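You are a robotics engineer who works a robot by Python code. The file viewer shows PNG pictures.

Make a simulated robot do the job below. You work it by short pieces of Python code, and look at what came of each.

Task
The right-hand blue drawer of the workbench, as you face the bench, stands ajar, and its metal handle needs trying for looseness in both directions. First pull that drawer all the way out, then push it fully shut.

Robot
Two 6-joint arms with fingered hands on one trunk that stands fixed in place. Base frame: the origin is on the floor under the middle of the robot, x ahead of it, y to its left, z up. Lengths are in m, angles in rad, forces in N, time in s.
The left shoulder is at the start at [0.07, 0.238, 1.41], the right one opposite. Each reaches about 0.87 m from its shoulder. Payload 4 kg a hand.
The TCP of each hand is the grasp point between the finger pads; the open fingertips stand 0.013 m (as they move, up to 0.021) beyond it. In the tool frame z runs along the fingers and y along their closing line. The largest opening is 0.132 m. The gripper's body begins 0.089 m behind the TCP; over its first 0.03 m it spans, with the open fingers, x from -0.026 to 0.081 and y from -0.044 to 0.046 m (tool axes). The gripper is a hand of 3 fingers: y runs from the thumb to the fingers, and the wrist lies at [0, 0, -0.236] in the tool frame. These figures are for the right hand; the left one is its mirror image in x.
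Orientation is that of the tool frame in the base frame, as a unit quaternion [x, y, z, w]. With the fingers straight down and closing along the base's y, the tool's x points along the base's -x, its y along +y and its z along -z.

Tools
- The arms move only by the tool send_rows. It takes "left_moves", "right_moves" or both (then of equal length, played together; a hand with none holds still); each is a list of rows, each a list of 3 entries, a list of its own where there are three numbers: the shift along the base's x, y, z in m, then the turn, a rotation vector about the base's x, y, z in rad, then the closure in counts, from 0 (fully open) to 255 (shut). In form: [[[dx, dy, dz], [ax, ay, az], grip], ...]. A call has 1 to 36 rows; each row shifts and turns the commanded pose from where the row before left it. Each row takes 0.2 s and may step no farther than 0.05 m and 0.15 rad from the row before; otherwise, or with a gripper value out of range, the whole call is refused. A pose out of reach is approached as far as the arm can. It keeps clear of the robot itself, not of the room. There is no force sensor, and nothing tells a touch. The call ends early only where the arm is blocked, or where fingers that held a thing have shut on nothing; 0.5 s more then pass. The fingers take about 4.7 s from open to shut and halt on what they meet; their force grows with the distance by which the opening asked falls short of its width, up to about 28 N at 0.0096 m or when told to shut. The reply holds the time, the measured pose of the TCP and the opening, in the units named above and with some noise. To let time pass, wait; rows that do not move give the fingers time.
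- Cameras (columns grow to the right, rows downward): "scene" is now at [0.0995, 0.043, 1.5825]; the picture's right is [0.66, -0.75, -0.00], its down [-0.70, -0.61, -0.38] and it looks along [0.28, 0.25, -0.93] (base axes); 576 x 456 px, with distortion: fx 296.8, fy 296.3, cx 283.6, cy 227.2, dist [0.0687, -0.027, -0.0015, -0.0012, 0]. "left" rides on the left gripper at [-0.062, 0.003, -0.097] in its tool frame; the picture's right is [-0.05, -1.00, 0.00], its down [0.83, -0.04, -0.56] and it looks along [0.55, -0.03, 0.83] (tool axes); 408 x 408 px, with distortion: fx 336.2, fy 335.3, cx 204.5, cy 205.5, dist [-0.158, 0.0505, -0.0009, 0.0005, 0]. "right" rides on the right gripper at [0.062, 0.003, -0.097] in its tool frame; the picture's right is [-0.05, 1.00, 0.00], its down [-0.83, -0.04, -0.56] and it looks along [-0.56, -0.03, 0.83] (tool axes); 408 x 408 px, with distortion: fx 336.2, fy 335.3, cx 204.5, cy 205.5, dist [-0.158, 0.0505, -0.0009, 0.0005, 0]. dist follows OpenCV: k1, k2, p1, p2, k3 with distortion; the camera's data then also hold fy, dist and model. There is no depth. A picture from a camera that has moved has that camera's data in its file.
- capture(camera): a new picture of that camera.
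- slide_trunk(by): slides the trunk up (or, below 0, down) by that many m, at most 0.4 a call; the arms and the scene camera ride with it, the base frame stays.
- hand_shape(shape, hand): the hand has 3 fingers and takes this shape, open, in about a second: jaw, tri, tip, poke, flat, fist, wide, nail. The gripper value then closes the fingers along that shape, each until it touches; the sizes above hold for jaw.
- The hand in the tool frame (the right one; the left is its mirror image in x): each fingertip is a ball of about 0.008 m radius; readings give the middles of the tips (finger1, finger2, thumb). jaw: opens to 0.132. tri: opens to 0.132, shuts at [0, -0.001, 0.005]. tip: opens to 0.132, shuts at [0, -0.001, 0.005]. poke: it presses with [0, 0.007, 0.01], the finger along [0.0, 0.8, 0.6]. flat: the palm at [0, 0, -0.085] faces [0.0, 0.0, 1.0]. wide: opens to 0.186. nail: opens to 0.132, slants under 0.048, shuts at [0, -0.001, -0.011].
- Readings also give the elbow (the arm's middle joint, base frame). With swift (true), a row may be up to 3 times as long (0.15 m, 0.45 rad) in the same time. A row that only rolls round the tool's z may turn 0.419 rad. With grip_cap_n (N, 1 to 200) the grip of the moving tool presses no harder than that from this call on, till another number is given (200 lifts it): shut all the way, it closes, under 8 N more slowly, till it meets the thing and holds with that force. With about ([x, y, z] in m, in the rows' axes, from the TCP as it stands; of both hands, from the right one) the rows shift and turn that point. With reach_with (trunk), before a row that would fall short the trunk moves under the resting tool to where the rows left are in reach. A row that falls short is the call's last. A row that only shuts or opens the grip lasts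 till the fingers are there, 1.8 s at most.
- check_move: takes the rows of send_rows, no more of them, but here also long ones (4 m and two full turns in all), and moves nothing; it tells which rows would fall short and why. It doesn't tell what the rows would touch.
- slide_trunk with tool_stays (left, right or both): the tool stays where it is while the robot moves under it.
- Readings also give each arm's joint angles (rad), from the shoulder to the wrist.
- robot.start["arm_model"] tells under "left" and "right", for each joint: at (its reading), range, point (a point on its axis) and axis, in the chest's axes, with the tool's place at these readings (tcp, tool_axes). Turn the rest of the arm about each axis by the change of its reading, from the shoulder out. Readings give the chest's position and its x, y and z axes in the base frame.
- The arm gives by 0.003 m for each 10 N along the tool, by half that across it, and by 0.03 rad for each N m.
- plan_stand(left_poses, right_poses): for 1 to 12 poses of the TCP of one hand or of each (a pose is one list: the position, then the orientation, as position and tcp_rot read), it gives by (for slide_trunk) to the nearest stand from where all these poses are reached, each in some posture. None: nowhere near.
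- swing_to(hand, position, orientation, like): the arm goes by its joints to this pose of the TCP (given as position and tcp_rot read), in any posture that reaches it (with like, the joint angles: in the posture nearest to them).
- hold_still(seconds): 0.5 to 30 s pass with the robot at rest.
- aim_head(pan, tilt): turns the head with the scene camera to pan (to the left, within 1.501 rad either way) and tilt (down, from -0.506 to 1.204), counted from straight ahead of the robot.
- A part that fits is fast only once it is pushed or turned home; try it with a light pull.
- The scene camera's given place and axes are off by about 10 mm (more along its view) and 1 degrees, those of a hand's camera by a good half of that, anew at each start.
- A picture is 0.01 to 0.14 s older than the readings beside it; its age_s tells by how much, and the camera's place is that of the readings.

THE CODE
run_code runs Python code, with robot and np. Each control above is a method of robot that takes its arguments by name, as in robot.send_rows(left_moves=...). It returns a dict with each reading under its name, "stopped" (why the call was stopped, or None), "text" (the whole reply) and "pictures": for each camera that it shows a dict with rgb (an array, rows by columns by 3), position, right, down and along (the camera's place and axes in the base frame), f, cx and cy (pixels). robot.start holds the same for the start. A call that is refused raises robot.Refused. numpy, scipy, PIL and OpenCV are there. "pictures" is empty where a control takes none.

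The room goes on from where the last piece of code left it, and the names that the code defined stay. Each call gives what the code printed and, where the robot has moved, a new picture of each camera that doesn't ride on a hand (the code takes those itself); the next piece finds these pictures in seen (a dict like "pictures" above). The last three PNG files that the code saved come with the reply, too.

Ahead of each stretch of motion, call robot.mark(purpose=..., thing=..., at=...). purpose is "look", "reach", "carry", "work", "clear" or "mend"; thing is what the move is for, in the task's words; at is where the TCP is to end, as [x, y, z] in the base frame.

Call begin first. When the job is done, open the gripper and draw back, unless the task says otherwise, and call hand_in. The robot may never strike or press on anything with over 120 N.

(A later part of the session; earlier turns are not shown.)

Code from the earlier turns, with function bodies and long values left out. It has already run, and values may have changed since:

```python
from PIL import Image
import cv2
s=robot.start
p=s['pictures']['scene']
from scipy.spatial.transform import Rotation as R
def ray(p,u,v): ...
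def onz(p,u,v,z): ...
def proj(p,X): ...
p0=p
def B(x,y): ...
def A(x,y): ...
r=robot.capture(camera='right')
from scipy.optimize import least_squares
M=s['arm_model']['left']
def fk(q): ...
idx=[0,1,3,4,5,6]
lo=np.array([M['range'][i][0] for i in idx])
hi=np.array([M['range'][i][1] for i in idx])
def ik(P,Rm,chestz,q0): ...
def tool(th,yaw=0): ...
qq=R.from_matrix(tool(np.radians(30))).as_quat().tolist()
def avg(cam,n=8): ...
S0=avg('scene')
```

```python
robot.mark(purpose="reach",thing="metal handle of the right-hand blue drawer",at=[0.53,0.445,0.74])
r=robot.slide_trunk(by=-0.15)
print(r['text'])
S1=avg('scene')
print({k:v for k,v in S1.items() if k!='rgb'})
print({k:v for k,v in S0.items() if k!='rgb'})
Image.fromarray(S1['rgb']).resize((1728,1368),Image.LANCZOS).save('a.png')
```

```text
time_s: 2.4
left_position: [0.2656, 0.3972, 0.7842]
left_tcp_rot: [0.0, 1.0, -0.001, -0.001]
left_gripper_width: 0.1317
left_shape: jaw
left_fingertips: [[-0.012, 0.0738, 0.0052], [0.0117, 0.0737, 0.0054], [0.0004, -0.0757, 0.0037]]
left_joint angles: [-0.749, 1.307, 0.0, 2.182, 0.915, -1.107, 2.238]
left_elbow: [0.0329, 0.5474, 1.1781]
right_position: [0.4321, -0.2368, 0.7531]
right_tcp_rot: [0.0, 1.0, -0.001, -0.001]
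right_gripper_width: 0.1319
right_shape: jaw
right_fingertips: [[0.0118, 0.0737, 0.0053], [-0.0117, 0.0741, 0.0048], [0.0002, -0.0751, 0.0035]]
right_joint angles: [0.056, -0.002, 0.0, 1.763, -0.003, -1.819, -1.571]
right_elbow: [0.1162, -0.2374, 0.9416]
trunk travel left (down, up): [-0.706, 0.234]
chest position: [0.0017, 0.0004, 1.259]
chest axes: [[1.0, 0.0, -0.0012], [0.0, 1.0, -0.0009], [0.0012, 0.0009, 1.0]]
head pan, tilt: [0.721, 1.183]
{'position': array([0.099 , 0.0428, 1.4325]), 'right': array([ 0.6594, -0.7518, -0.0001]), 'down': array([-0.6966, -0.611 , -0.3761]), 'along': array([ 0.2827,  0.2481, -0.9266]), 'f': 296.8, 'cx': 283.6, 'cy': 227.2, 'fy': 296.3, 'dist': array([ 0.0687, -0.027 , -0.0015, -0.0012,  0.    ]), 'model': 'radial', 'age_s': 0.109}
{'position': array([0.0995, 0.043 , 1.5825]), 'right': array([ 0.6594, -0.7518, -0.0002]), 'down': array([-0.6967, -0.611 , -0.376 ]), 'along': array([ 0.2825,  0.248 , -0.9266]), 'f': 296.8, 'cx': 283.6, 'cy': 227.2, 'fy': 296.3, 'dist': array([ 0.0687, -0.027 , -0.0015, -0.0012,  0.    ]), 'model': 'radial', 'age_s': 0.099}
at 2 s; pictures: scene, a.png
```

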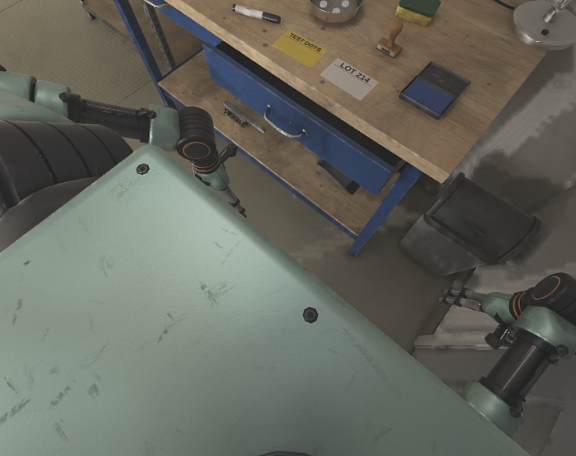

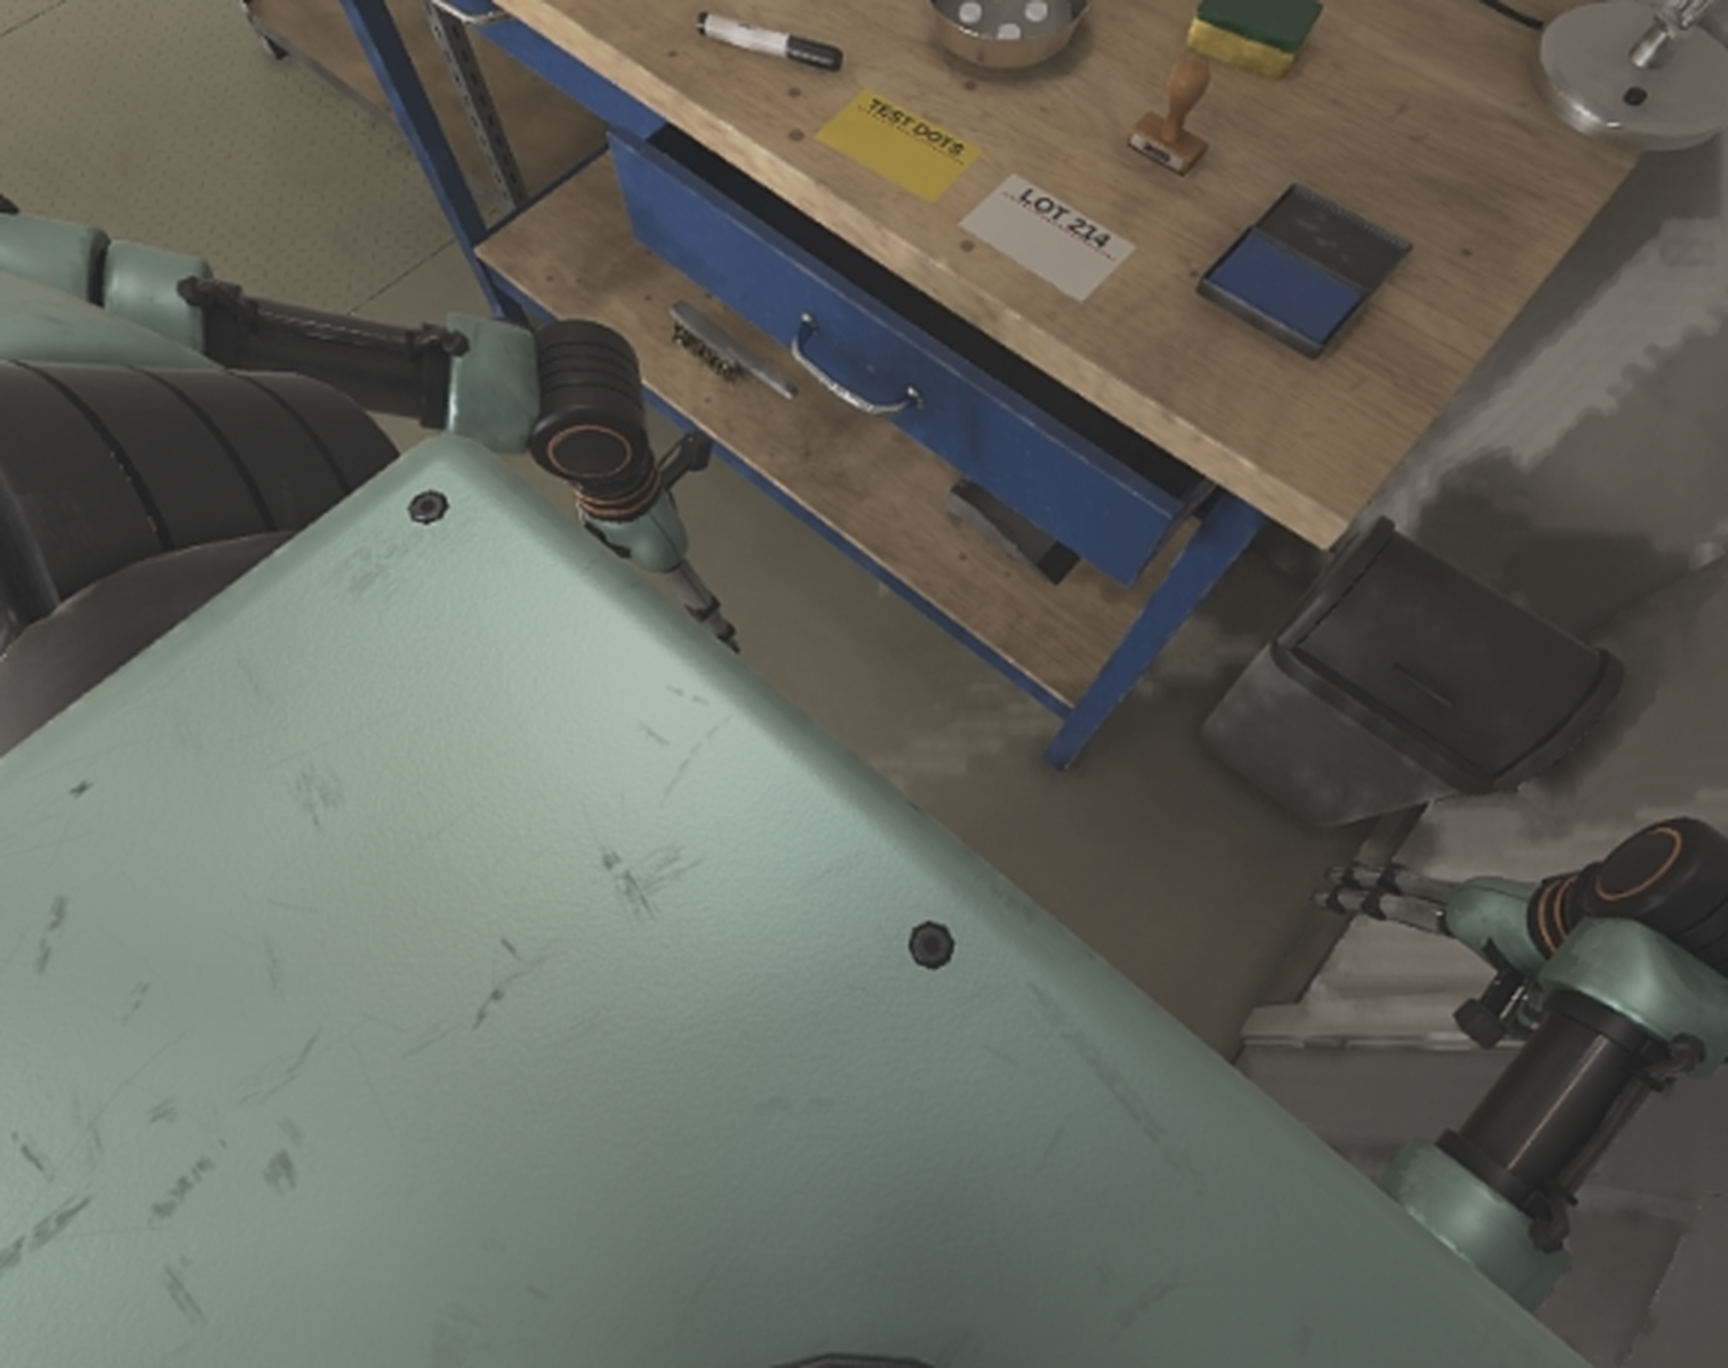

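```python
def tri(obs):
    Am=np.zeros((3,3)); b=np.zeros(3); rs=[]
    for p,uv in obs:
        o,d=ray(p,*uv); P=np.eye(3)-np.outer(d,d); Am+=P; b+=P@o; rs.append((o,P))
    X=np.linalg.solve(Am,b)
    return X,[round(float(np.linalg.norm(P@(X-o))),4) for o,P in rs]
pairs={'hl':(B(488,489),A(809,321)),'hr':(B(668,622),A(915,397)),
'dTL':(B(148,172),A(609,134)),'dTR':(B(1092,850),A(1175,518)),'dBR':(B(1035,950),A(1129,586)),'dBL':(B(188,325),A(636,238)),
'tc':(B(1372,872),A(1352,522)),'tcb':(B(1342,910),A(1328,550)),'lot1':(B(742,350),A(959,223)),'lot2':(B(945,488),A(1083,301)),'lot3':(B(1038,390),A(1135,246)),'knot':(B(469,191),A(796,135)),'foot':(B(950,1228),A(1064,773))}
for k,(a,b) in pairs.items(): print(k,*tri([(S0,a),(S1,b)]))
Image.fromarray(S1['rgb']).crop((255,90,315,150)).resize((1200,1200),Image.BICUBIC).save('a.png')
# joint-space path to pre-grasp
q0=np.array(r['left_joint angles'])
Rg=tool(np.radians(10))
q1,e,_=ik(np.array([0.42,0.44,0.75]),Rg,1.259,[-0.44,0.5,0,1.32,0.26,0.5,0.26])
print(q1,e)
for t in np.linspace(0,1,11):
    a,b,_=fk(q0+(q1-q0)*t); print(round(t,1),a+[0,0,1.259],b[:,2])
```

```text
hl [0.553  0.496  0.7692] [0.0008, 0.0008]
hr [0.557  0.368  0.7613] [0.0011, 0.0011]
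dTL [0.5521 0.7446 0.8286] [0.0004, 0.0004]
dTR [0.5467 0.107  0.839 ] [0.0021, 0.0021]
dBR [0.5462 0.1075 0.7271] [0.0, 0.0]
dBL [0.5531 0.7483 0.7111] [0.0003, 0.0003]
tc [0.5843 0.0075 0.8902] [0.0017, 0.0017]
tcb [0.586  0.0056 0.8523] [0.0015, 0.0015]
lot1 [0.6362 0.3959 0.8791] [0.0004, 0.0004]
lot2 [0.635  0.2694 0.8801] [0.001, 0.001]
lot3 [0.7159 0.273  0.8738] [0.0, 0.0]
knot [0.6254 0.5693 0.875 ] [0.0002, 0.0002]
foot [ 0.6725  0.0567 -0.0678] [0.0022, 0.0022]
[-0.526   0.5253  0.      1.4076  0.3681  0.4977  0.1728] 7.594002725733496e-14
0.0 [0.2627 0.3948 0.7845] [-0.0008 -0.0006 -1.    ]
0.1 [0.3012 0.3983 0.7702] [ 0.1584 -0.0563 -0.9858]
0.2 [0.3361 0.4056 0.7607] [ 0.3135 -0.0899 -0.9453]
0.3 [0.3663 0.4154 0.755 ] [ 0.458  -0.1042 -0.8828]
0.4 [0.3906 0.4264 0.752 ] [ 0.5872 -0.103  -0.8028]
0.5 [0.4089 0.4369 0.7508] [ 0.6985 -0.0909 -0.7098]
0.6 [0.4209 0.4456 0.7505] [ 0.7906 -0.0721 -0.608 ]
0.7 [0.4273 0.4509 0.7506] [ 0.864  -0.0508 -0.5009]
0.8 [0.4284 0.452  0.7505] [ 0.9197 -0.0301 -0.3915]
0.9 [0.4251 0.4478 0.7503] [ 0.9593 -0.0127 -0.2819]
1.0 [0.4181 0.4379 0.75  ] [ 0.9848  0.     -0.1736]
at 2 s; pictures: a.png
```

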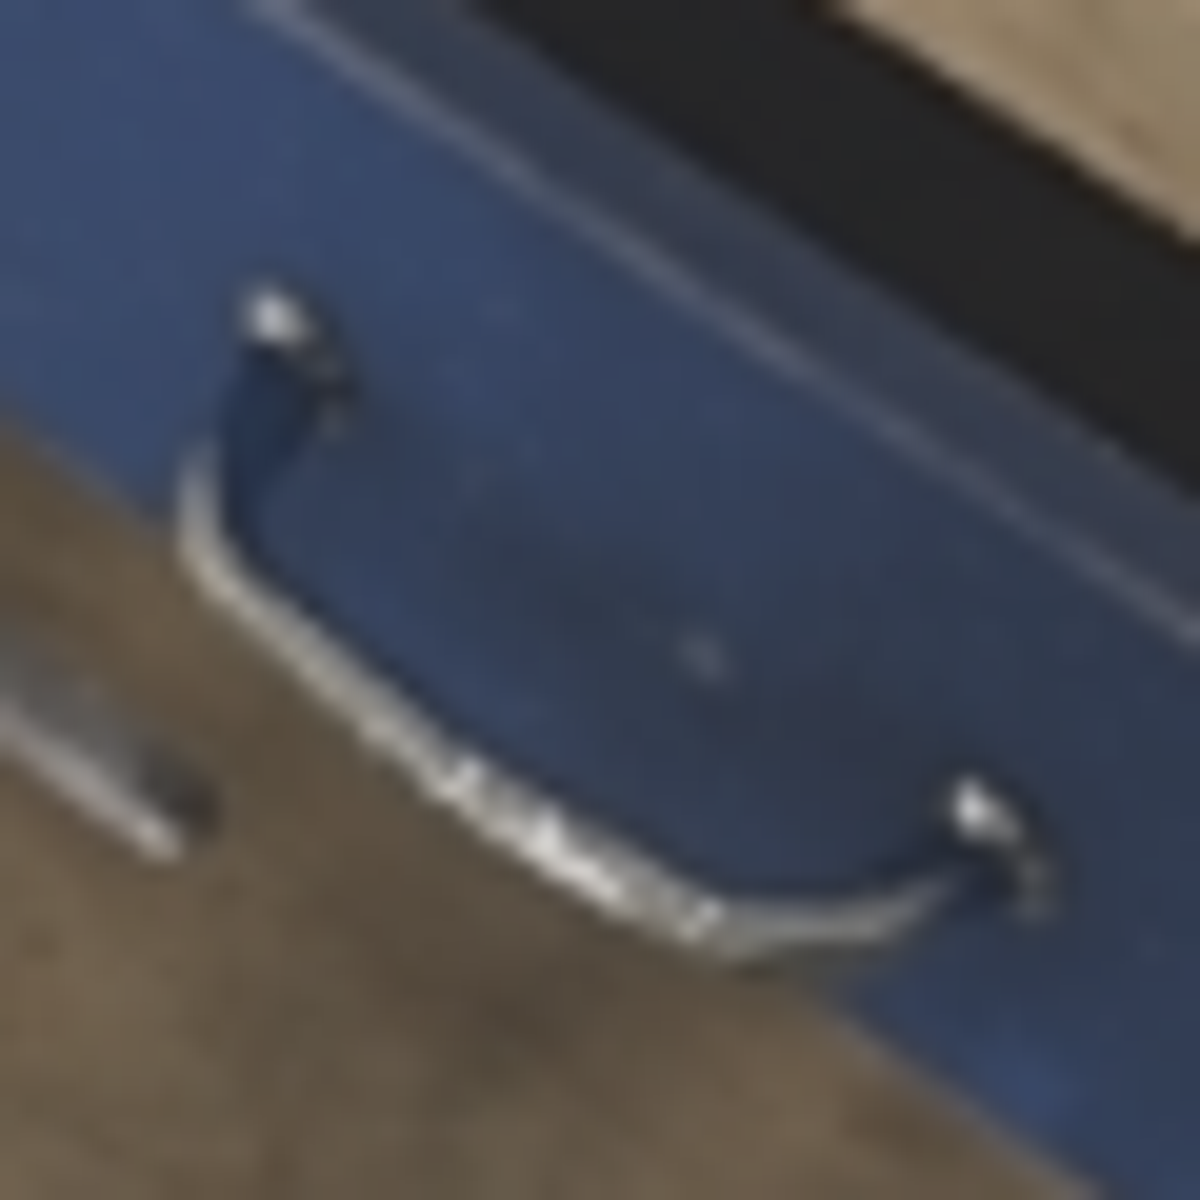

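```python
Rg=tool(np.radians(8)); Pc=np.array([0.41,0.43,0.778])
q1,e,_=ik(Pc,Rg,1.259,[-0.44,0.5,0,1.32,0.26,0.5,0.26]); print(q1,e)
print(max((fk(q0+(q1-q0)*t)[0][0]) for t in np.linspace(0,1,21)))
robot.mark(purpose="reach",thing="metal handle of the right-hand blue drawer",at=[0.515,0.43,0.77])
r=robot.swing_to(hand='left',position=Pc.tolist(),orientation=R.from_matrix(Rg).as_quat().tolist(),like=q1.tolist())
print(r['text'])
L1=avg('left'); S2=avg('scene')
print({k:v for k,v in L1.items() if k!='rgb'})
Image.fromarray(L1['rgb']).resize((1224,1224),Image.BICUBIC).save('a.png')
Image.fromarray(S2['rgb']).crop((150,50,350,250)).resize((1200,1200),Image.BICUBIC).save('b.png')
```

```text
[-0.6113  0.5564  0.      1.5338  0.5202  0.5019  0.0418] 4.5334676745268326e-09
0.41963783873653615
time_s: 6.6
left_position: [0.4104, 0.4301, 0.7774]
left_tcp_rot: [0.536, 0.534, 0.461, 0.463]
left_gripper_width: 0.1317
left_shape: jaw
left_fingertips: [[-0.012, 0.0738, 0.0052], [0.0117, 0.0737, 0.0054], [0.0004, -0.0757, 0.0037]]
left_joint angles: [-0.616, 0.564, 0.0, 1.541, 0.529, 0.497, 0.037]
left_elbow: [-0.0629, 0.4094, 1.0225]
right_position: [0.4318, -0.2379, 0.7526]
right_tcp_rot: [0.0, 1.0, -0.001, -0.001]
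right_gripper_width: 0.1319
right_shape: jaw
right_fingertips: [[0.0118, 0.0737, 0.0053], [-0.0117, 0.0741, 0.0048], [0.0002, -0.0751, 0.0035]]
right_joint angles: [0.058, -0.002, 0.0, 1.759, -0.002, -1.817, -1.571]
right_elbow: [0.1162, -0.2374, 0.9416]
trunk travel left (down, up): [-0.706, 0.234]
chest position: [0.0015, 0.0001, 1.259]
chest axes: [[1.0, 0.0, -0.001], [0.0, 1.0, -0.0007], [0.001, 0.0007, 1.0]]
head pan, tilt: [0.721, 1.183]
{'position': array([0.3145, 0.3686, 0.7946]), 'right': array([-0.1437, -0.0506, -0.9883]), 'down': array([-0.5526,  0.8326,  0.0377]), 'along': array([ 0.821 ,  0.5515, -0.1477]), 'f': 336.2, 'cx': 204.5, 'cy': 205.5, 'fy': 335.3, 'dist': array([-0.158 ,  0.0505, -0.0009,  0.0005,  0.    ]), 'model': 'radial', 'age_s': 0.124}
at 7 s; pictures: scene, a.png, b.png
```

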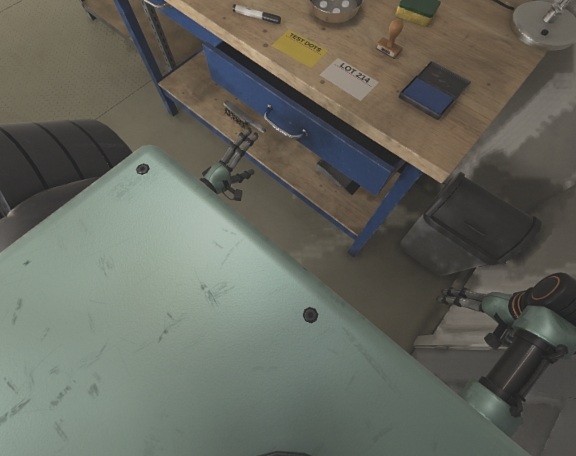

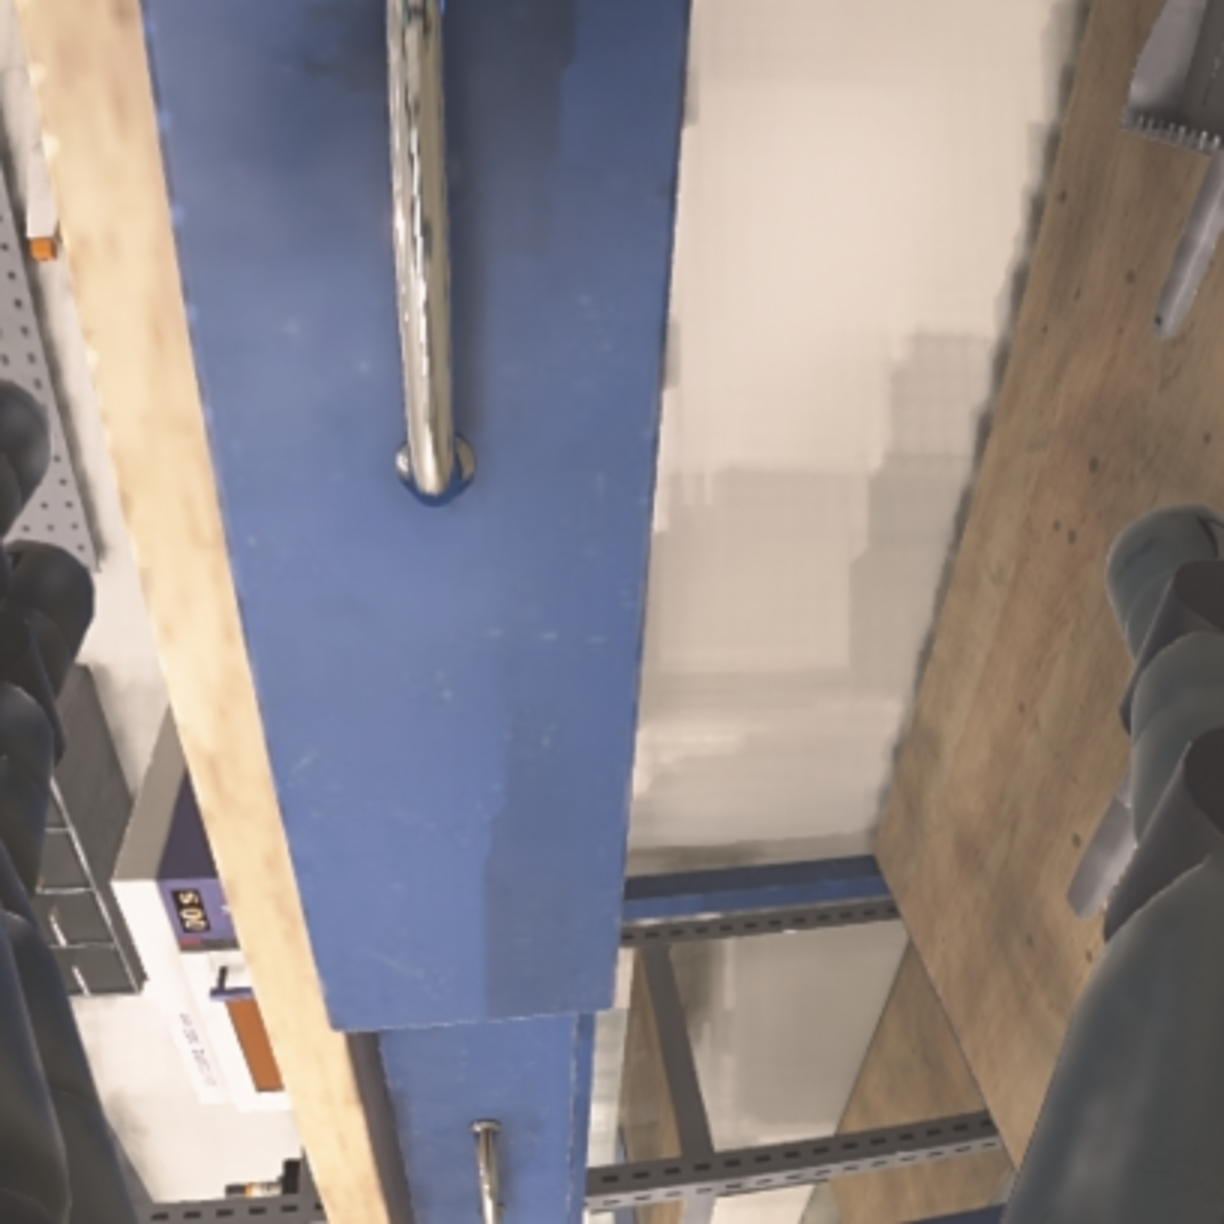

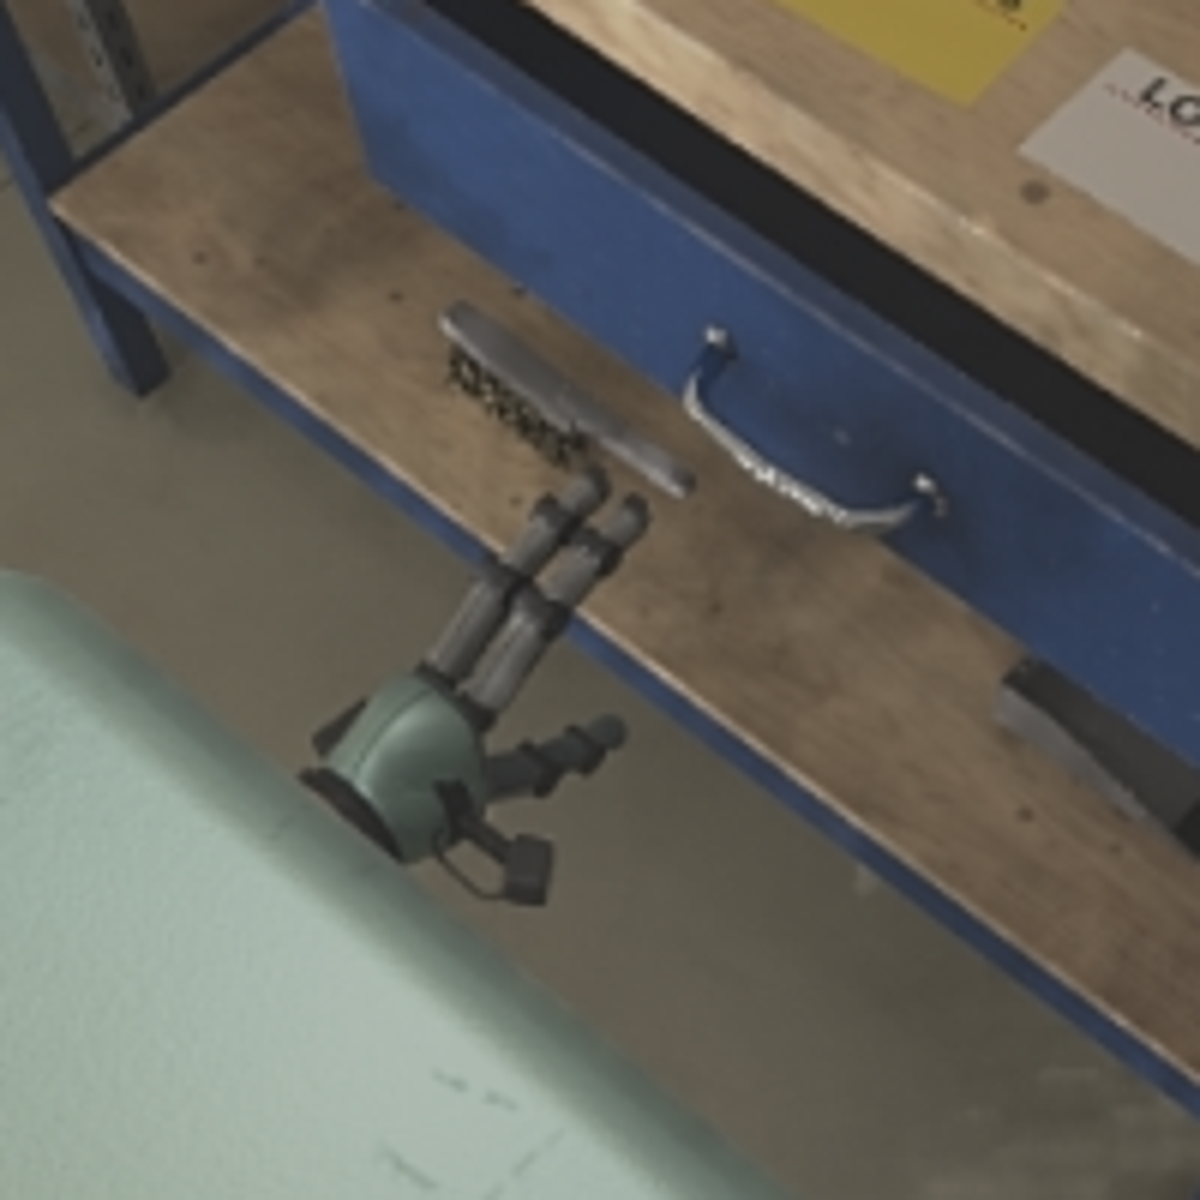

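```python
def tips(r,h='left'):
    Rm=R.from_quat(r[h+'_tcp_rot']).as_matrix()
    return np.array(r[h+'_position'])+np.array(r[h+'_fingertips'])@Rm.T
T=tips(r); r1=r
print(T)
print('scene pred (crop coords)',(proj(S2,T)-[150,50]+.5)*6-.5)
print('left pred x3',(proj(L1,T)+.5)*3-.5)
TR=tips(r,'right'); print('right tips pred x3',(proj(S2,TR)+.5)*3-.5)
def C(x,y): return (150+(x+.5)/6-.5,50+(y+.5)/6-.5)
def H1(x,y): return (255+(x+.5)/20-.5,90+(y+.5)/20-.5)
print('rosette L',tri([(S1,H1(300,365)),(L1,A(436,466))]))
print('dTL',tri([(S1,A(609,134)),(L1,A(333,1031))]))
print('dBL',tri([(S1,A(636,238)),(L1,A(613,1006))]))
print(onz(S2,*C(140,397),0))
def crop(p,box,k,pts=None,name='a.png'):
    im=np.array(Image.fromarray(p['rgb']).crop(box).resize(((box[2]-box[0])*k,(box[3]-box[1])*k),Image.BICUBIC))
    if pts is not None:
        for u in proj(p,pts):
            c=((u-np.array(box[:2])+.5)*k-.5).round().astype(int); cv2.circle(im,(int(c[0]),int(c[1])),4,(255,0,0),-1)
    Image.fromarray(im).save(name)
crop(S2,(220,115,290,185),16,T,'a.png')
crop(S2,(425,270,485,330),16,TR,'b.png')
```

```text
[[0.4262 0.4181 0.8497]
 [0.4265 0.4418 0.8495]
 [0.403  0.4305 0.702 ]]
scene pred (crop coords) [[639.7362 477.0561]
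 [597.5562 445.3909]
 [614.6736 704.0437]]
left pred x3 [[  -7.575   459.7721]
 [  43.4523  625.4565]
 [1214.0909  610.2479]]
right tips pred x3 [[1345.5218  897.6893]
 [1361.3648  873.4212]
 [1551.7017 1030.1437]]
rosette L (array([0.53  , 0.4702, 0.8002]), [0.001, 0.001])
dTL (array([0.54  , 0.7129, 0.8523]), [0.0067, 0.0067])
dBL (array([0.5386, 0.7105, 0.7447]), [0.008, 0.008])
[ 0.6418  1.4042 -0.    ]
at 7 s; pictures: a.png, b.png
```

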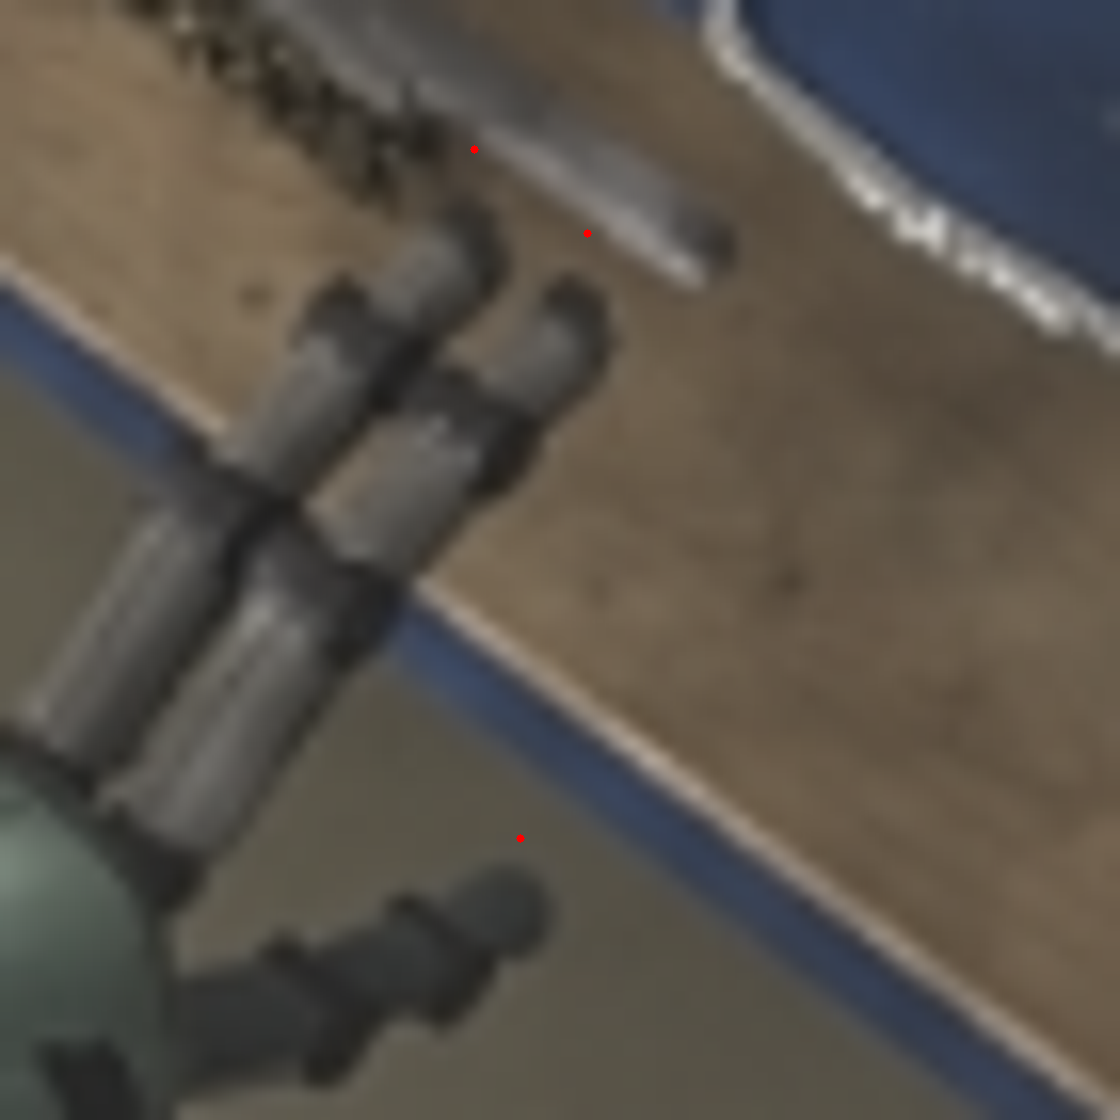

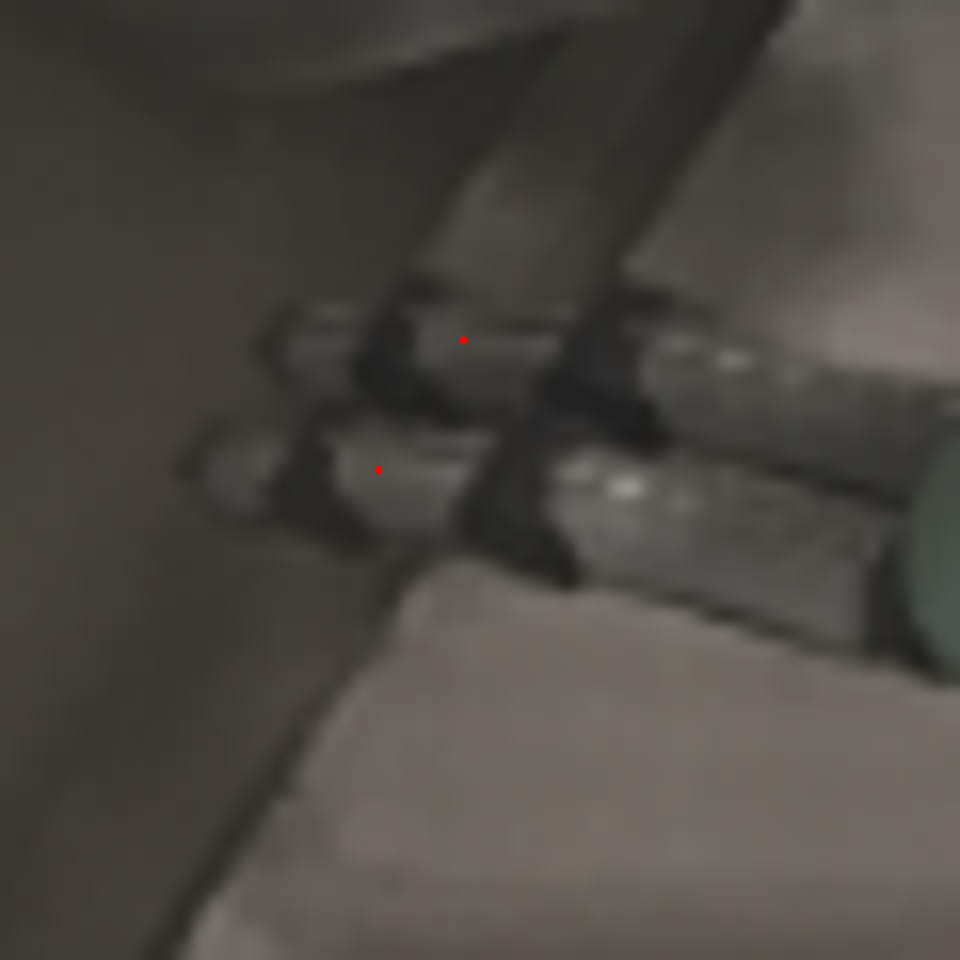

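```python
def K16(o,x,y,k=16): return (o[0]+(x+.5)/k-.5,o[1]+(y+.5)/k-.5)
def corr(p,d):
    Cm=np.stack([p['right'],p['down'],p['along']],1)
    C2=Cm@R.from_rotvec(d[3:]).as_matrix(); o=dict(p)
    o['position']=p['position']+Cm@d[:3]; o['right'],o['down'],o['along']=C2.T
    return o
known=[('s',S2,T[0],K16((220,115),567,325),.5),('s',S2,T[1],K16((220,115),456,250),.5),('s',S2,T[2],K16((220,115),505,910),.5),
('s',S2,TR[0],K16((425,270),232,472),.6),('s',S2,TR[1],K16((425,270),312,348),.6),
('l',L1,T[1],A(35,605),4),('l',L1,T[2],A(1190,585),5),('l',L1,T[0],A(-15,440),5)]
# drawer frame: origin at the centre of the front face
def geo(g):
    cx,cy,cz,yaw,hw,hh,hs,hz=g
    Rz=R.from_rotvec([0,0,yaw]).as_matrix(); c=np.array([cx,cy,cz])
    f=lambda y,z:c+Rz@np.array([0,y,z])
    return {'dTL':f(hw,hh),'dTR':f(-hw,hh),'dBL':f(hw,-hh),'dBR':f(-hw,-hh),'hl':f(hs,hz)-[.0015,0,0],'hr':f(-hs,hz)-[.0015,0,0]}
gobs=[]
for k in ('dTL','dTR','dBL','dBR'):
    gobs+= [('s',S0,k,pairs[k][0],.6),('s',S1,k,pairs[k][1],.6)]
gobs+=[('s',S0,'hl',K16((255,125),325,345,20),.5),('s',S0,'hr',K16((255,125),930,790,20),.5),('s',S1,'hl',H1(300,365),.5),('s',S1,'hr',H1(995,850),.5),
('l',L1,'hl',A(436,466),.7),('l',L1,'dTL',A(333,1031),.7),('l',L1,'dBL',A(613,1006),.7)]
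free=['tc','lot1','lot2','lot3','knot']
def solve():
    def f(x):
        D={'s':x[:6],'l':x[6:12]}; G=geo(x[12:20]); zt=x[20]; res=[x[:6]/[.008,.008,.015,.015,.015,.015],x[6:12]/[.004,.004,.008,.008,.008,.008]]
        for c,p,X,uv,sg in known: res.append((proj(corr(p,D[c]),X)[0]-uv)/sg)
        for c,p,k,uv,sg in gobs: res.append((proj(corr(p,D[c]),G[k])[0]-uv)/sg)
        for k in free:
            X=onz(corr(S0,D['s']),*pairs[k][0],zt); res.append((proj(corr(S1,D['s']),X)[0]-pairs[k][1])/.8)
        X=onz(corr(S0,D['s']),*pairs['foot'][0],0); res.append((proj(corr(S1,D['s']),X)[0]-pairs['foot'][1])/.8)
        return np.concatenate(res)
    o=least_squares(f,np.r_[np.zeros(12),.54,.42,.8,0,.31,.055,.064,0,.88],x_scale=0.01,diff_step=None)
    return o,np.sqrt(np.diag(np.linalg.inv(o.jac.T@o.jac)))
o,sd=solve(); x=o.x
print(x[:6],x[6:12],x[12:],sd[12:],o.cost,o.fun.round(1),sep='\n')
zh=x[14]+x[19]
for uv in [(215,560),(350,680),(450,765),(540,825),(620,875),(720,925),(870,920)]:
    print(uv,onz(corr(S1,x[:6]),*H1(*uv),zh))
print('feet',onz(corr(S2,x[:6]),*C(140,397),0),onz(corr(S1,x[:6]),*pairs['foot'][1],0))
print('other handle',onz(corr(S0,x[:6]),*K16((100,0),510,360,8),zh))
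print('edge',[onz(corr(S0,x[:6]),*uv,x[20]) for uv in (B(1372,872),B(130,0),A(385,0),A(1515,293))])
```

```text
[-0.0014 -0.0045 -0.0251  0.0036  0.0094 -0.0001]
[ 0.0026  0.0013 -0.0033 -0.0153  0.0006  0.006 ]
[0.555  0.4198 0.7979 0.0016 0.3179 0.0578 0.065  0.0002 0.9046]
[0.0015 0.0012 0.0018 0.0031 0.0014 0.0006 0.0007 0.0012 0.0051]
16.218255501388192
[-0.2 -0.6 -1.7  0.2  0.6 -0.   0.7  0.3 -0.4 -1.9  0.1  0.8 -0.1  1.
  0.1  0.  -1.  -0.4  0.3 -0.1  0.4 -0.1  0.3 -0.1 -0.6 -0.2  0.1  0.2
 -0.6 -0.2 -0.4 -0.5  0.6  0.3 -1.8 -0.6 -0.4  0.5 -0.1  0.2 -0.8  0.3
 -0.7  0.8  1.1  0.2  0.9 -0.3  0.4 -0.9  1.6  0.   0.3 -0.5  0.3  0.1
 -0.6  0.9 -2.  -0.5  0.2 -0.  -0.5 -0.1  0.6 -0.4  0.4 -0.4 -0.3 -1.1]
(215, 560) [0.5182 0.47   0.7981]
(350, 680) [0.5152 0.442  0.7981]
(450, 765) [0.5135 0.422  0.7981]
(540, 825) [0.5141 0.4061 0.7981]
(620, 875) [0.515  0.3923 0.7981]
(720, 925) [0.5177 0.3767 0.7981]
(870, 920) [0.5319 0.3618 0.7981]
feet [0.663  1.4165 0.    ] [0.6652 0.0437 0.    ]
other handle [0.612  1.0823 0.7981]
edge [array([0.5959, 0.0013, 0.9046]), array([0.6029, 0.784 , 0.9046]), array([0.6063, 1.1991, 0.9046]), array([1.0752, 0.0012, 0.9046])]
at 7 s; pictures: none, as the robot has not moved
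```

```python
DS=x[:6].copy(); DL=x[6:12].copy()
for th in (0,4,8):
    print(th)
    q=np.array([-0.3,0.5,0,1.6,0,0.5,0.5])
    for xx in (0.63,0.57,0.52,0.44,0.36,0.28,0.24,0.2):
        q,e,el=ik(np.array([xx,0.42,0.798]),tool(np.radians(th)),1.259,q)
        print('  ',xx,q.round(2),round(e,4),el.round(3))
rv=R.from_matrix(tool(np.radians(2))@Rg.T).as_rotvec()
print(robot.check_move(left_moves=[[[0.11,-0.01,0.02],rv.tolist(),170],[[-0.15,0,0],[0,0,0],255],[[-0.1,0,0],[0,0,0],255],[[-0.07,0,0],[0,0,0],255],[[0.43,0,0],[0,0,0],255]])['text'])
```

```text
0
   0.63 [ 0.11  0.35  0.    0.95 -0.08  0.51  0.42] 0.0 [0.133 0.349 0.964]
   0.57 [-0.11  0.4   0.    1.18  0.09  0.49  0.32] 0.0 [0.069 0.363 0.963]
   0.52 [-0.27  0.44  0.    1.31  0.23  0.51  0.22] 0.0 [0.023 0.374 0.972]
   0.44 [-0.51  0.49  0.    1.46  0.41  0.6   0.09] 0.0 [-0.04   0.389  0.998]
   0.36 [-0.72  0.53  0.    1.54  0.51  0.75  0.03] 0.0 [-0.09   0.399  1.031]
   0.28 [-0.9   0.53  0.    1.55  0.52  0.92  0.02] 0.0 [-0.127  0.401  1.064]
   0.24 [-0.97  0.52  0.    1.53  0.51  1.01  0.03] 0.0 [-0.143  0.398  1.078]
   0.2 [-1.03  0.5   0.    1.49  0.48  1.1   0.04] 0.0 [-0.156  0.393  1.09 ]
4
   0.63 [ 0.08  0.37  0.    1.05 -0.14  0.39  0.5 ] 0.0 [0.123 0.354 0.964]
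   0.57 [-0.14  0.42  0.    1.26  0.07  0.37  0.35] 0.0 [0.06  0.369 0.966]
   0.52 [-0.3   0.46  0.    1.39  0.26  0.39  0.21] 0.0 [0.015 0.382 0.977]
   0.44 [-0.54  0.52  0.    1.53  0.49  0.5   0.04] 0.0 [-0.047  0.399  1.007]
   0.36 [-0.76  0.57  0.    1.61  0.59  0.66 -0.03] 0.0 [-0.095  0.41   1.043]
   0.28 [-0.95  0.57  0.    1.62  0.6   0.84 -0.04] 0.0 [-0.131  0.412  1.078]
   0.24 [-1.02  0.56  0.    1.6   0.57  0.93 -0.02] 0.0 [-0.146  0.409  1.093]
   0.2 [-1.09  0.54  0.    1.57  0.54  1.02  0.  ] 0.0 [-0.159  0.404  1.106]
8
   0.63 [ 0.05  0.39  0.    1.13 -0.28  0.27  0.65] 0.0 [0.115 0.359 0.965]
   0.57 [-0.16  0.44  0.    1.34  0.03  0.25  0.42] 0.0 [0.054 0.376 0.969]
   0.52 [-0.32  0.49  0.    1.46  0.31  0.28  0.19] 0.0 [0.009 0.39  0.982]
   0.44 [-0.57  0.56  0.    1.6   0.6   0.4  -0.04] 0.0 [-0.051  0.409  1.016]
   0.36 [-0.8   0.61  0.    1.68  0.7   0.57 -0.11] 0.0 [-0.098  0.422  1.056]
   0.28 [-1.    0.62  0.    1.69  0.69  0.76 -0.1 ] 0.0 [-0.133  0.425  1.093]
   0.24 [-1.08  0.61  0.    1.67  0.66  0.85 -0.08] 0.0 [-0.147  0.422  1.108]
   0.2 [-1.14  0.59  0.    1.64  0.61  0.94 -0.05] 0.0 [-0.16   0.416  1.121]
every row is in reach
left fingertips at the last pose, as now bent (base frame): [[0.638, 0.408, 0.872], [0.638, 0.432, 0.872], [0.631, 0.42, 0.723]]
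at 7 s; pictures: scene
```

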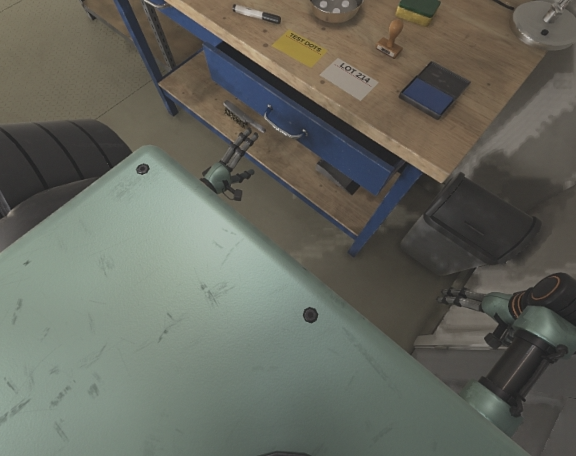

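```python
def prof(n):
    t=np.linspace(0,1,n+1); return np.diff(3*t**2-2*t**3)
Rn=tool(np.radians(2)); Pn=np.array([0.513,0.42,0.798])
rv=R.from_matrix(Rn@Rg.T).as_rotvec(); d=Pn-Pc
n=14
rows=[[(d*w).tolist(),(rv*w).tolist(),int(min(165,14*(i+1)))] for i,w in enumerate(prof(n))]
robot.mark(purpose="reach",thing="metal handle of the right-hand blue drawer",at=[0.521,0.42,0.798])
r=robot.send_rows(left_moves=rows); Pc=Pn.copy(); Rg=Rn
def show(r):
    print('stopped:',r['stopped'],'t',r['time_s'])
    print('pos',r['left_position'],'dev mm',((np.array(r['left_position'])-Pc)*1000).round(1),'rot dev',R.from_matrix(R.from_quat(r['left_tcp_rot']).as_matrix()@Rg.T).as_rotvec())
    print('width',r['left_gripper_width'],'tips',r['left_fingertips'],'q',r['left_joint angles'],'chest',r['chest position'])
show(r); r2=r
L2=avg('left'); S3=avg('scene')
crop(corr(L2,DL),(0,0,408,408),3,np.r_[tips(r),[[0.515,0.42,0.798],geo(x[12:20])['hl'],geo(x[12:20])['dTL'],geo(x[12:20])['dBL']]],'a.png')
crop(corr(S3,DS),(245,90,315,160),16,tips(r),'b.png')
```

```text
stopped: None t 9.9
pos [0.5137, 0.4201, 0.7986] dev mm [0.7 0.1 0.6] rot dev [-0.0001  0.0051 -0.004 ]
width 0.0458 tips [[-0.0116, 0.0305, 0.0053], [0.0116, 0.0299, 0.0044], [0.0001, -0.0316, 0.0037]] q [-0.311, 0.461, 0.0, 1.381, 0.271, 0.45, 0.201] chest [0.002, -0.0, 1.259]
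at 10 s; pictures: scene, a.png, b.png
```

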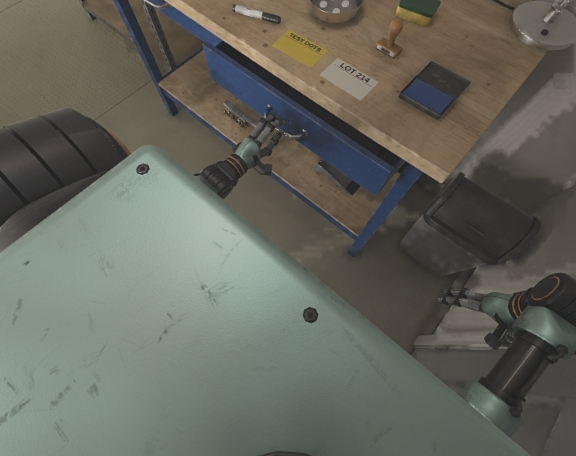

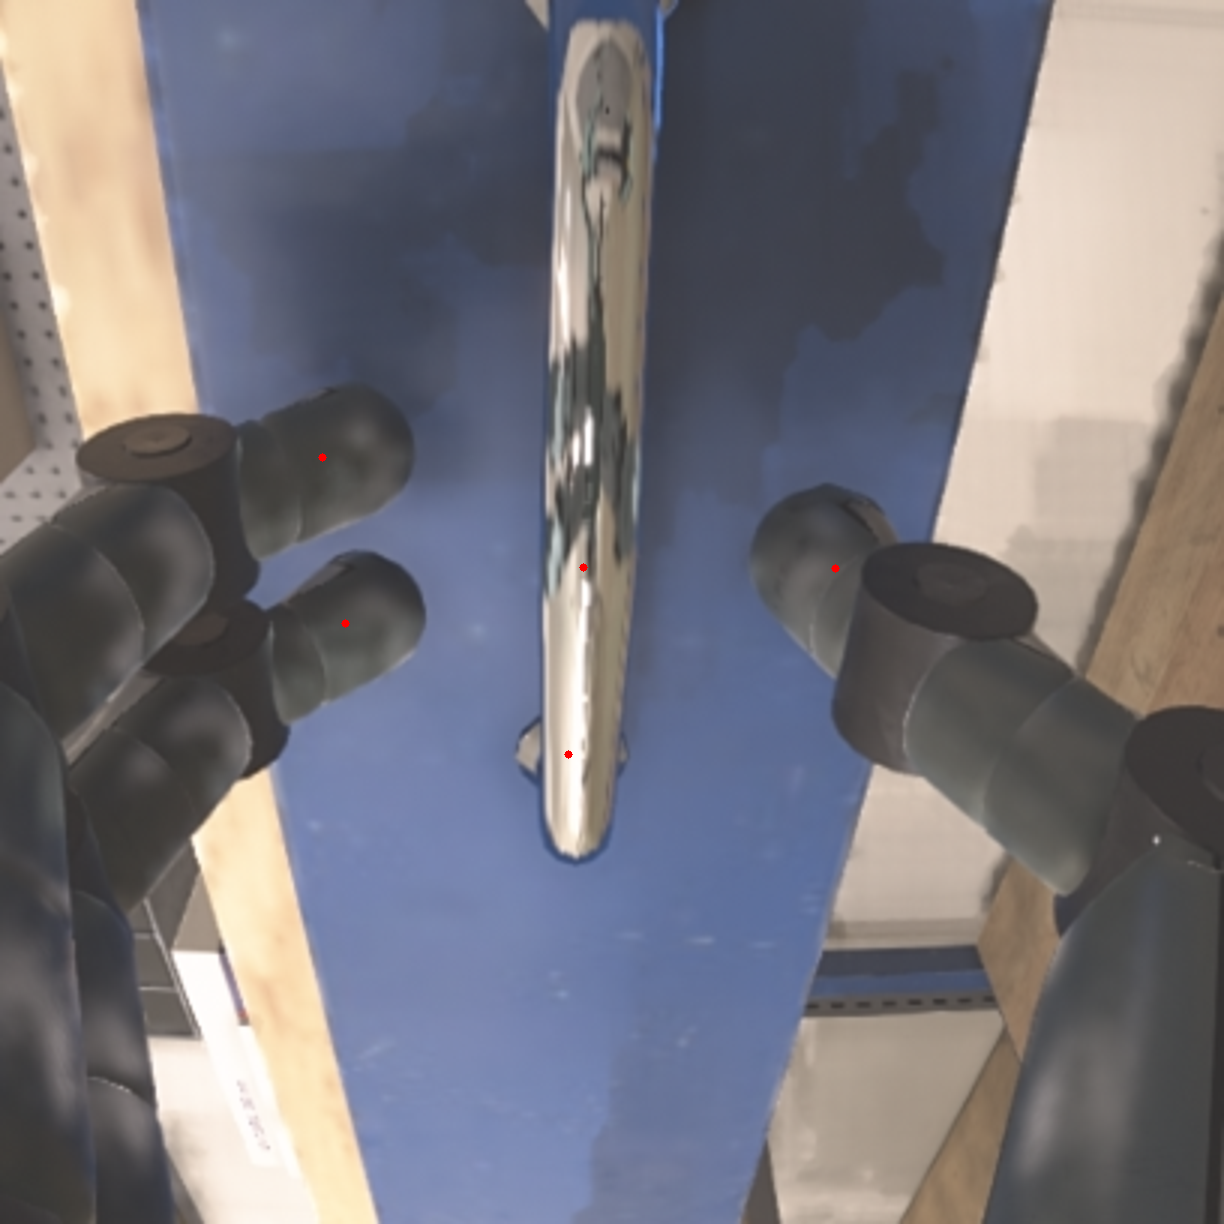

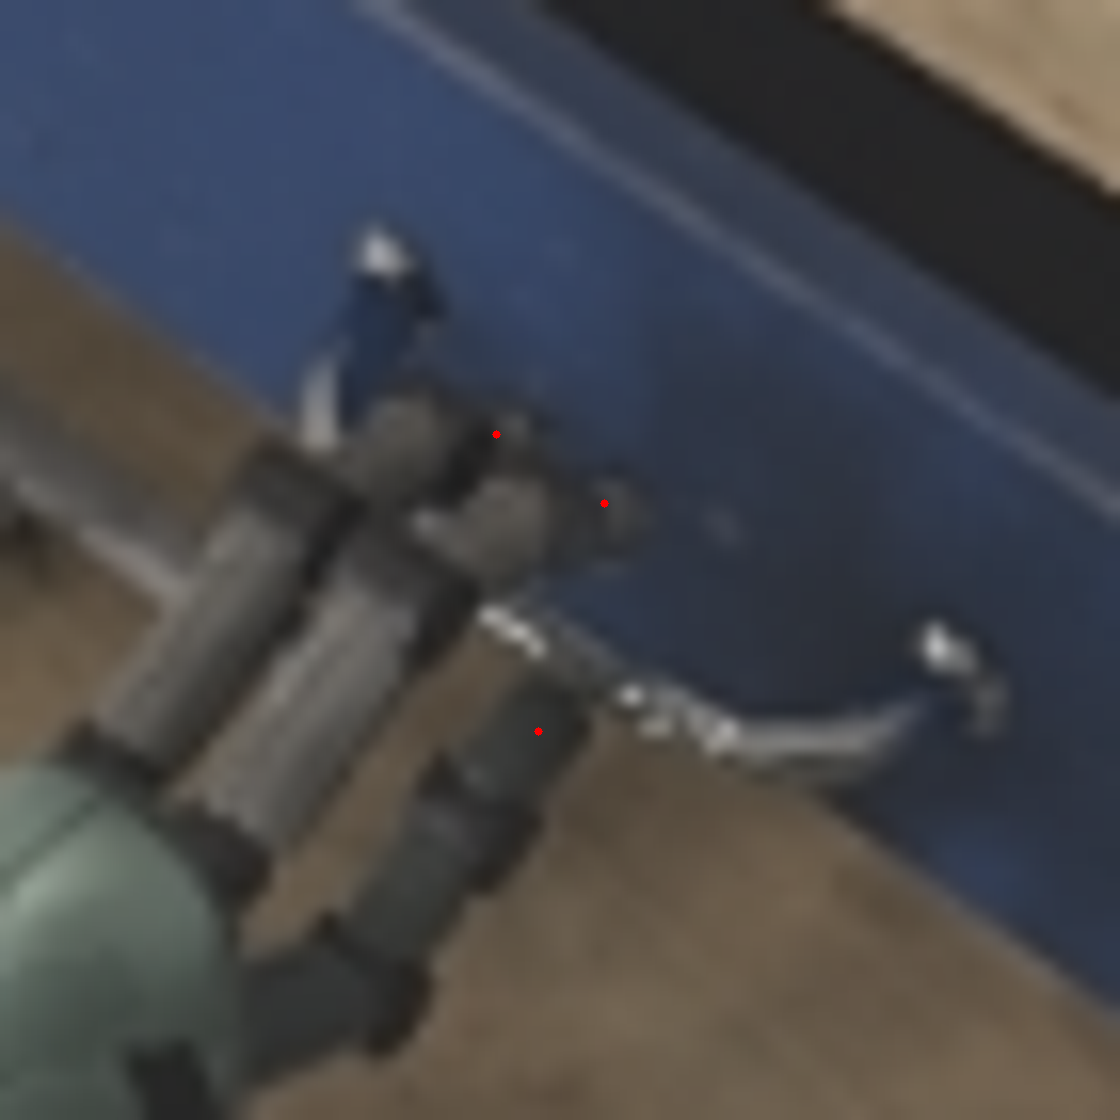

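```python
print(tri([(corr(L1,DL),A(436,466)),(corr(L2,DL),A(572,752))]))
print(tri([(L1,A(436,466)),(L2,A(572,752))]))
# rectified views on plane z=0.798 (scene) and plane x=0.516 (hand)
def rect(p,P0,du,dv,nu,nv):
    uu,vv=np.meshgrid(np.arange(nu),np.arange(nv))
    X=np.array(P0)+uu[...,None]*np.array(du)+vv[...,None]*np.array(dv)
    m=proj(p,X.reshape(-1,3)).reshape(nv,nu,2).astype(np.float32)
    return cv2.remap(p['rgb'],m[...,0],m[...,1],cv2.INTER_CUBIC)
ims=[]
for S in (S0,S1):
    im=rect(corr(S,DS),[0.58,0.52,0.798],[0,-.0002,0],[-.0002,0,0],1000,450)
    im=np.clip(im.astype(float)*1.7,0,255).astype(np.uint8)
    for xx in np.arange(0.50,0.58,0.01):
        v=int(round((0.58-xx)/.0002)); im[v,::6]=(255,0,0); cv2.putText(im,'%.2f'%xx,(0,v),0,.5,(255,255,0))
    ims.append(im)
Image.fromarray(np.vstack(ims)).save('a.png')
ims=[]
for L in (L1,L2):
    im=rect(corr(L,DL),[0.516,0.48,0.818],[0,-.0001,0],[0,0,-.0001],1100,400)
    for v in range(0,400,50): im[v,::8]=(255,0,0)
    ims.append(im)
    g=im[:,520:680].astype(float).mean(1)
    print((np.linalg.norm(np.diff(g,axis=0),axis=1)[120:180:2]).round(0),(np.linalg.norm(np.diff(g,axis=0),axis=1)[230:290:2]).round(0))
Image.fromarray(np.vstack(ims)).save('b.png')
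```

```text
(array([0.5547, 0.4857, 0.7978]), [0.0005, 0.0005])
(array([0.5572, 0.4818, 0.8002]), [0.0004, 0.0004])
[ 0.  0.  0.  0.  1.  1.  2.  2.  2.  5. 12. 16. 16. 12.  7. 38.  6.  5.
  3.  1.  5.  7.  7.  4.  1.  5.  4.  1.  8. 10.] [ 2.  3.  4.  4.  4.  3.  2.  2.  3.  5. 28.  6.  5.  3.  1.  1.  0.  0.
  1.  0.  0.  0.  0.  1.  1.  1.  1.  1.  1.  1.]
[ 0.  1.  0.  0.  0.  1.  0.  0.  0.  0.  1.  1.  3.  8.  8. 26. 10. 11.
  7.  9. 16. 12.  6.  6. 13. 13.  3.  1.  1.  2.] [ 2.  4.  6.  7.  5.  1.  1.  2.  2.  0. 26.  2.  1.  4.  3.  5.  9.  9.
  4.  0.  1.  1.  1.  0.  0.  1.  1.  1.  1.  1.]
at 10 s; pictures: a.png, b.png
```

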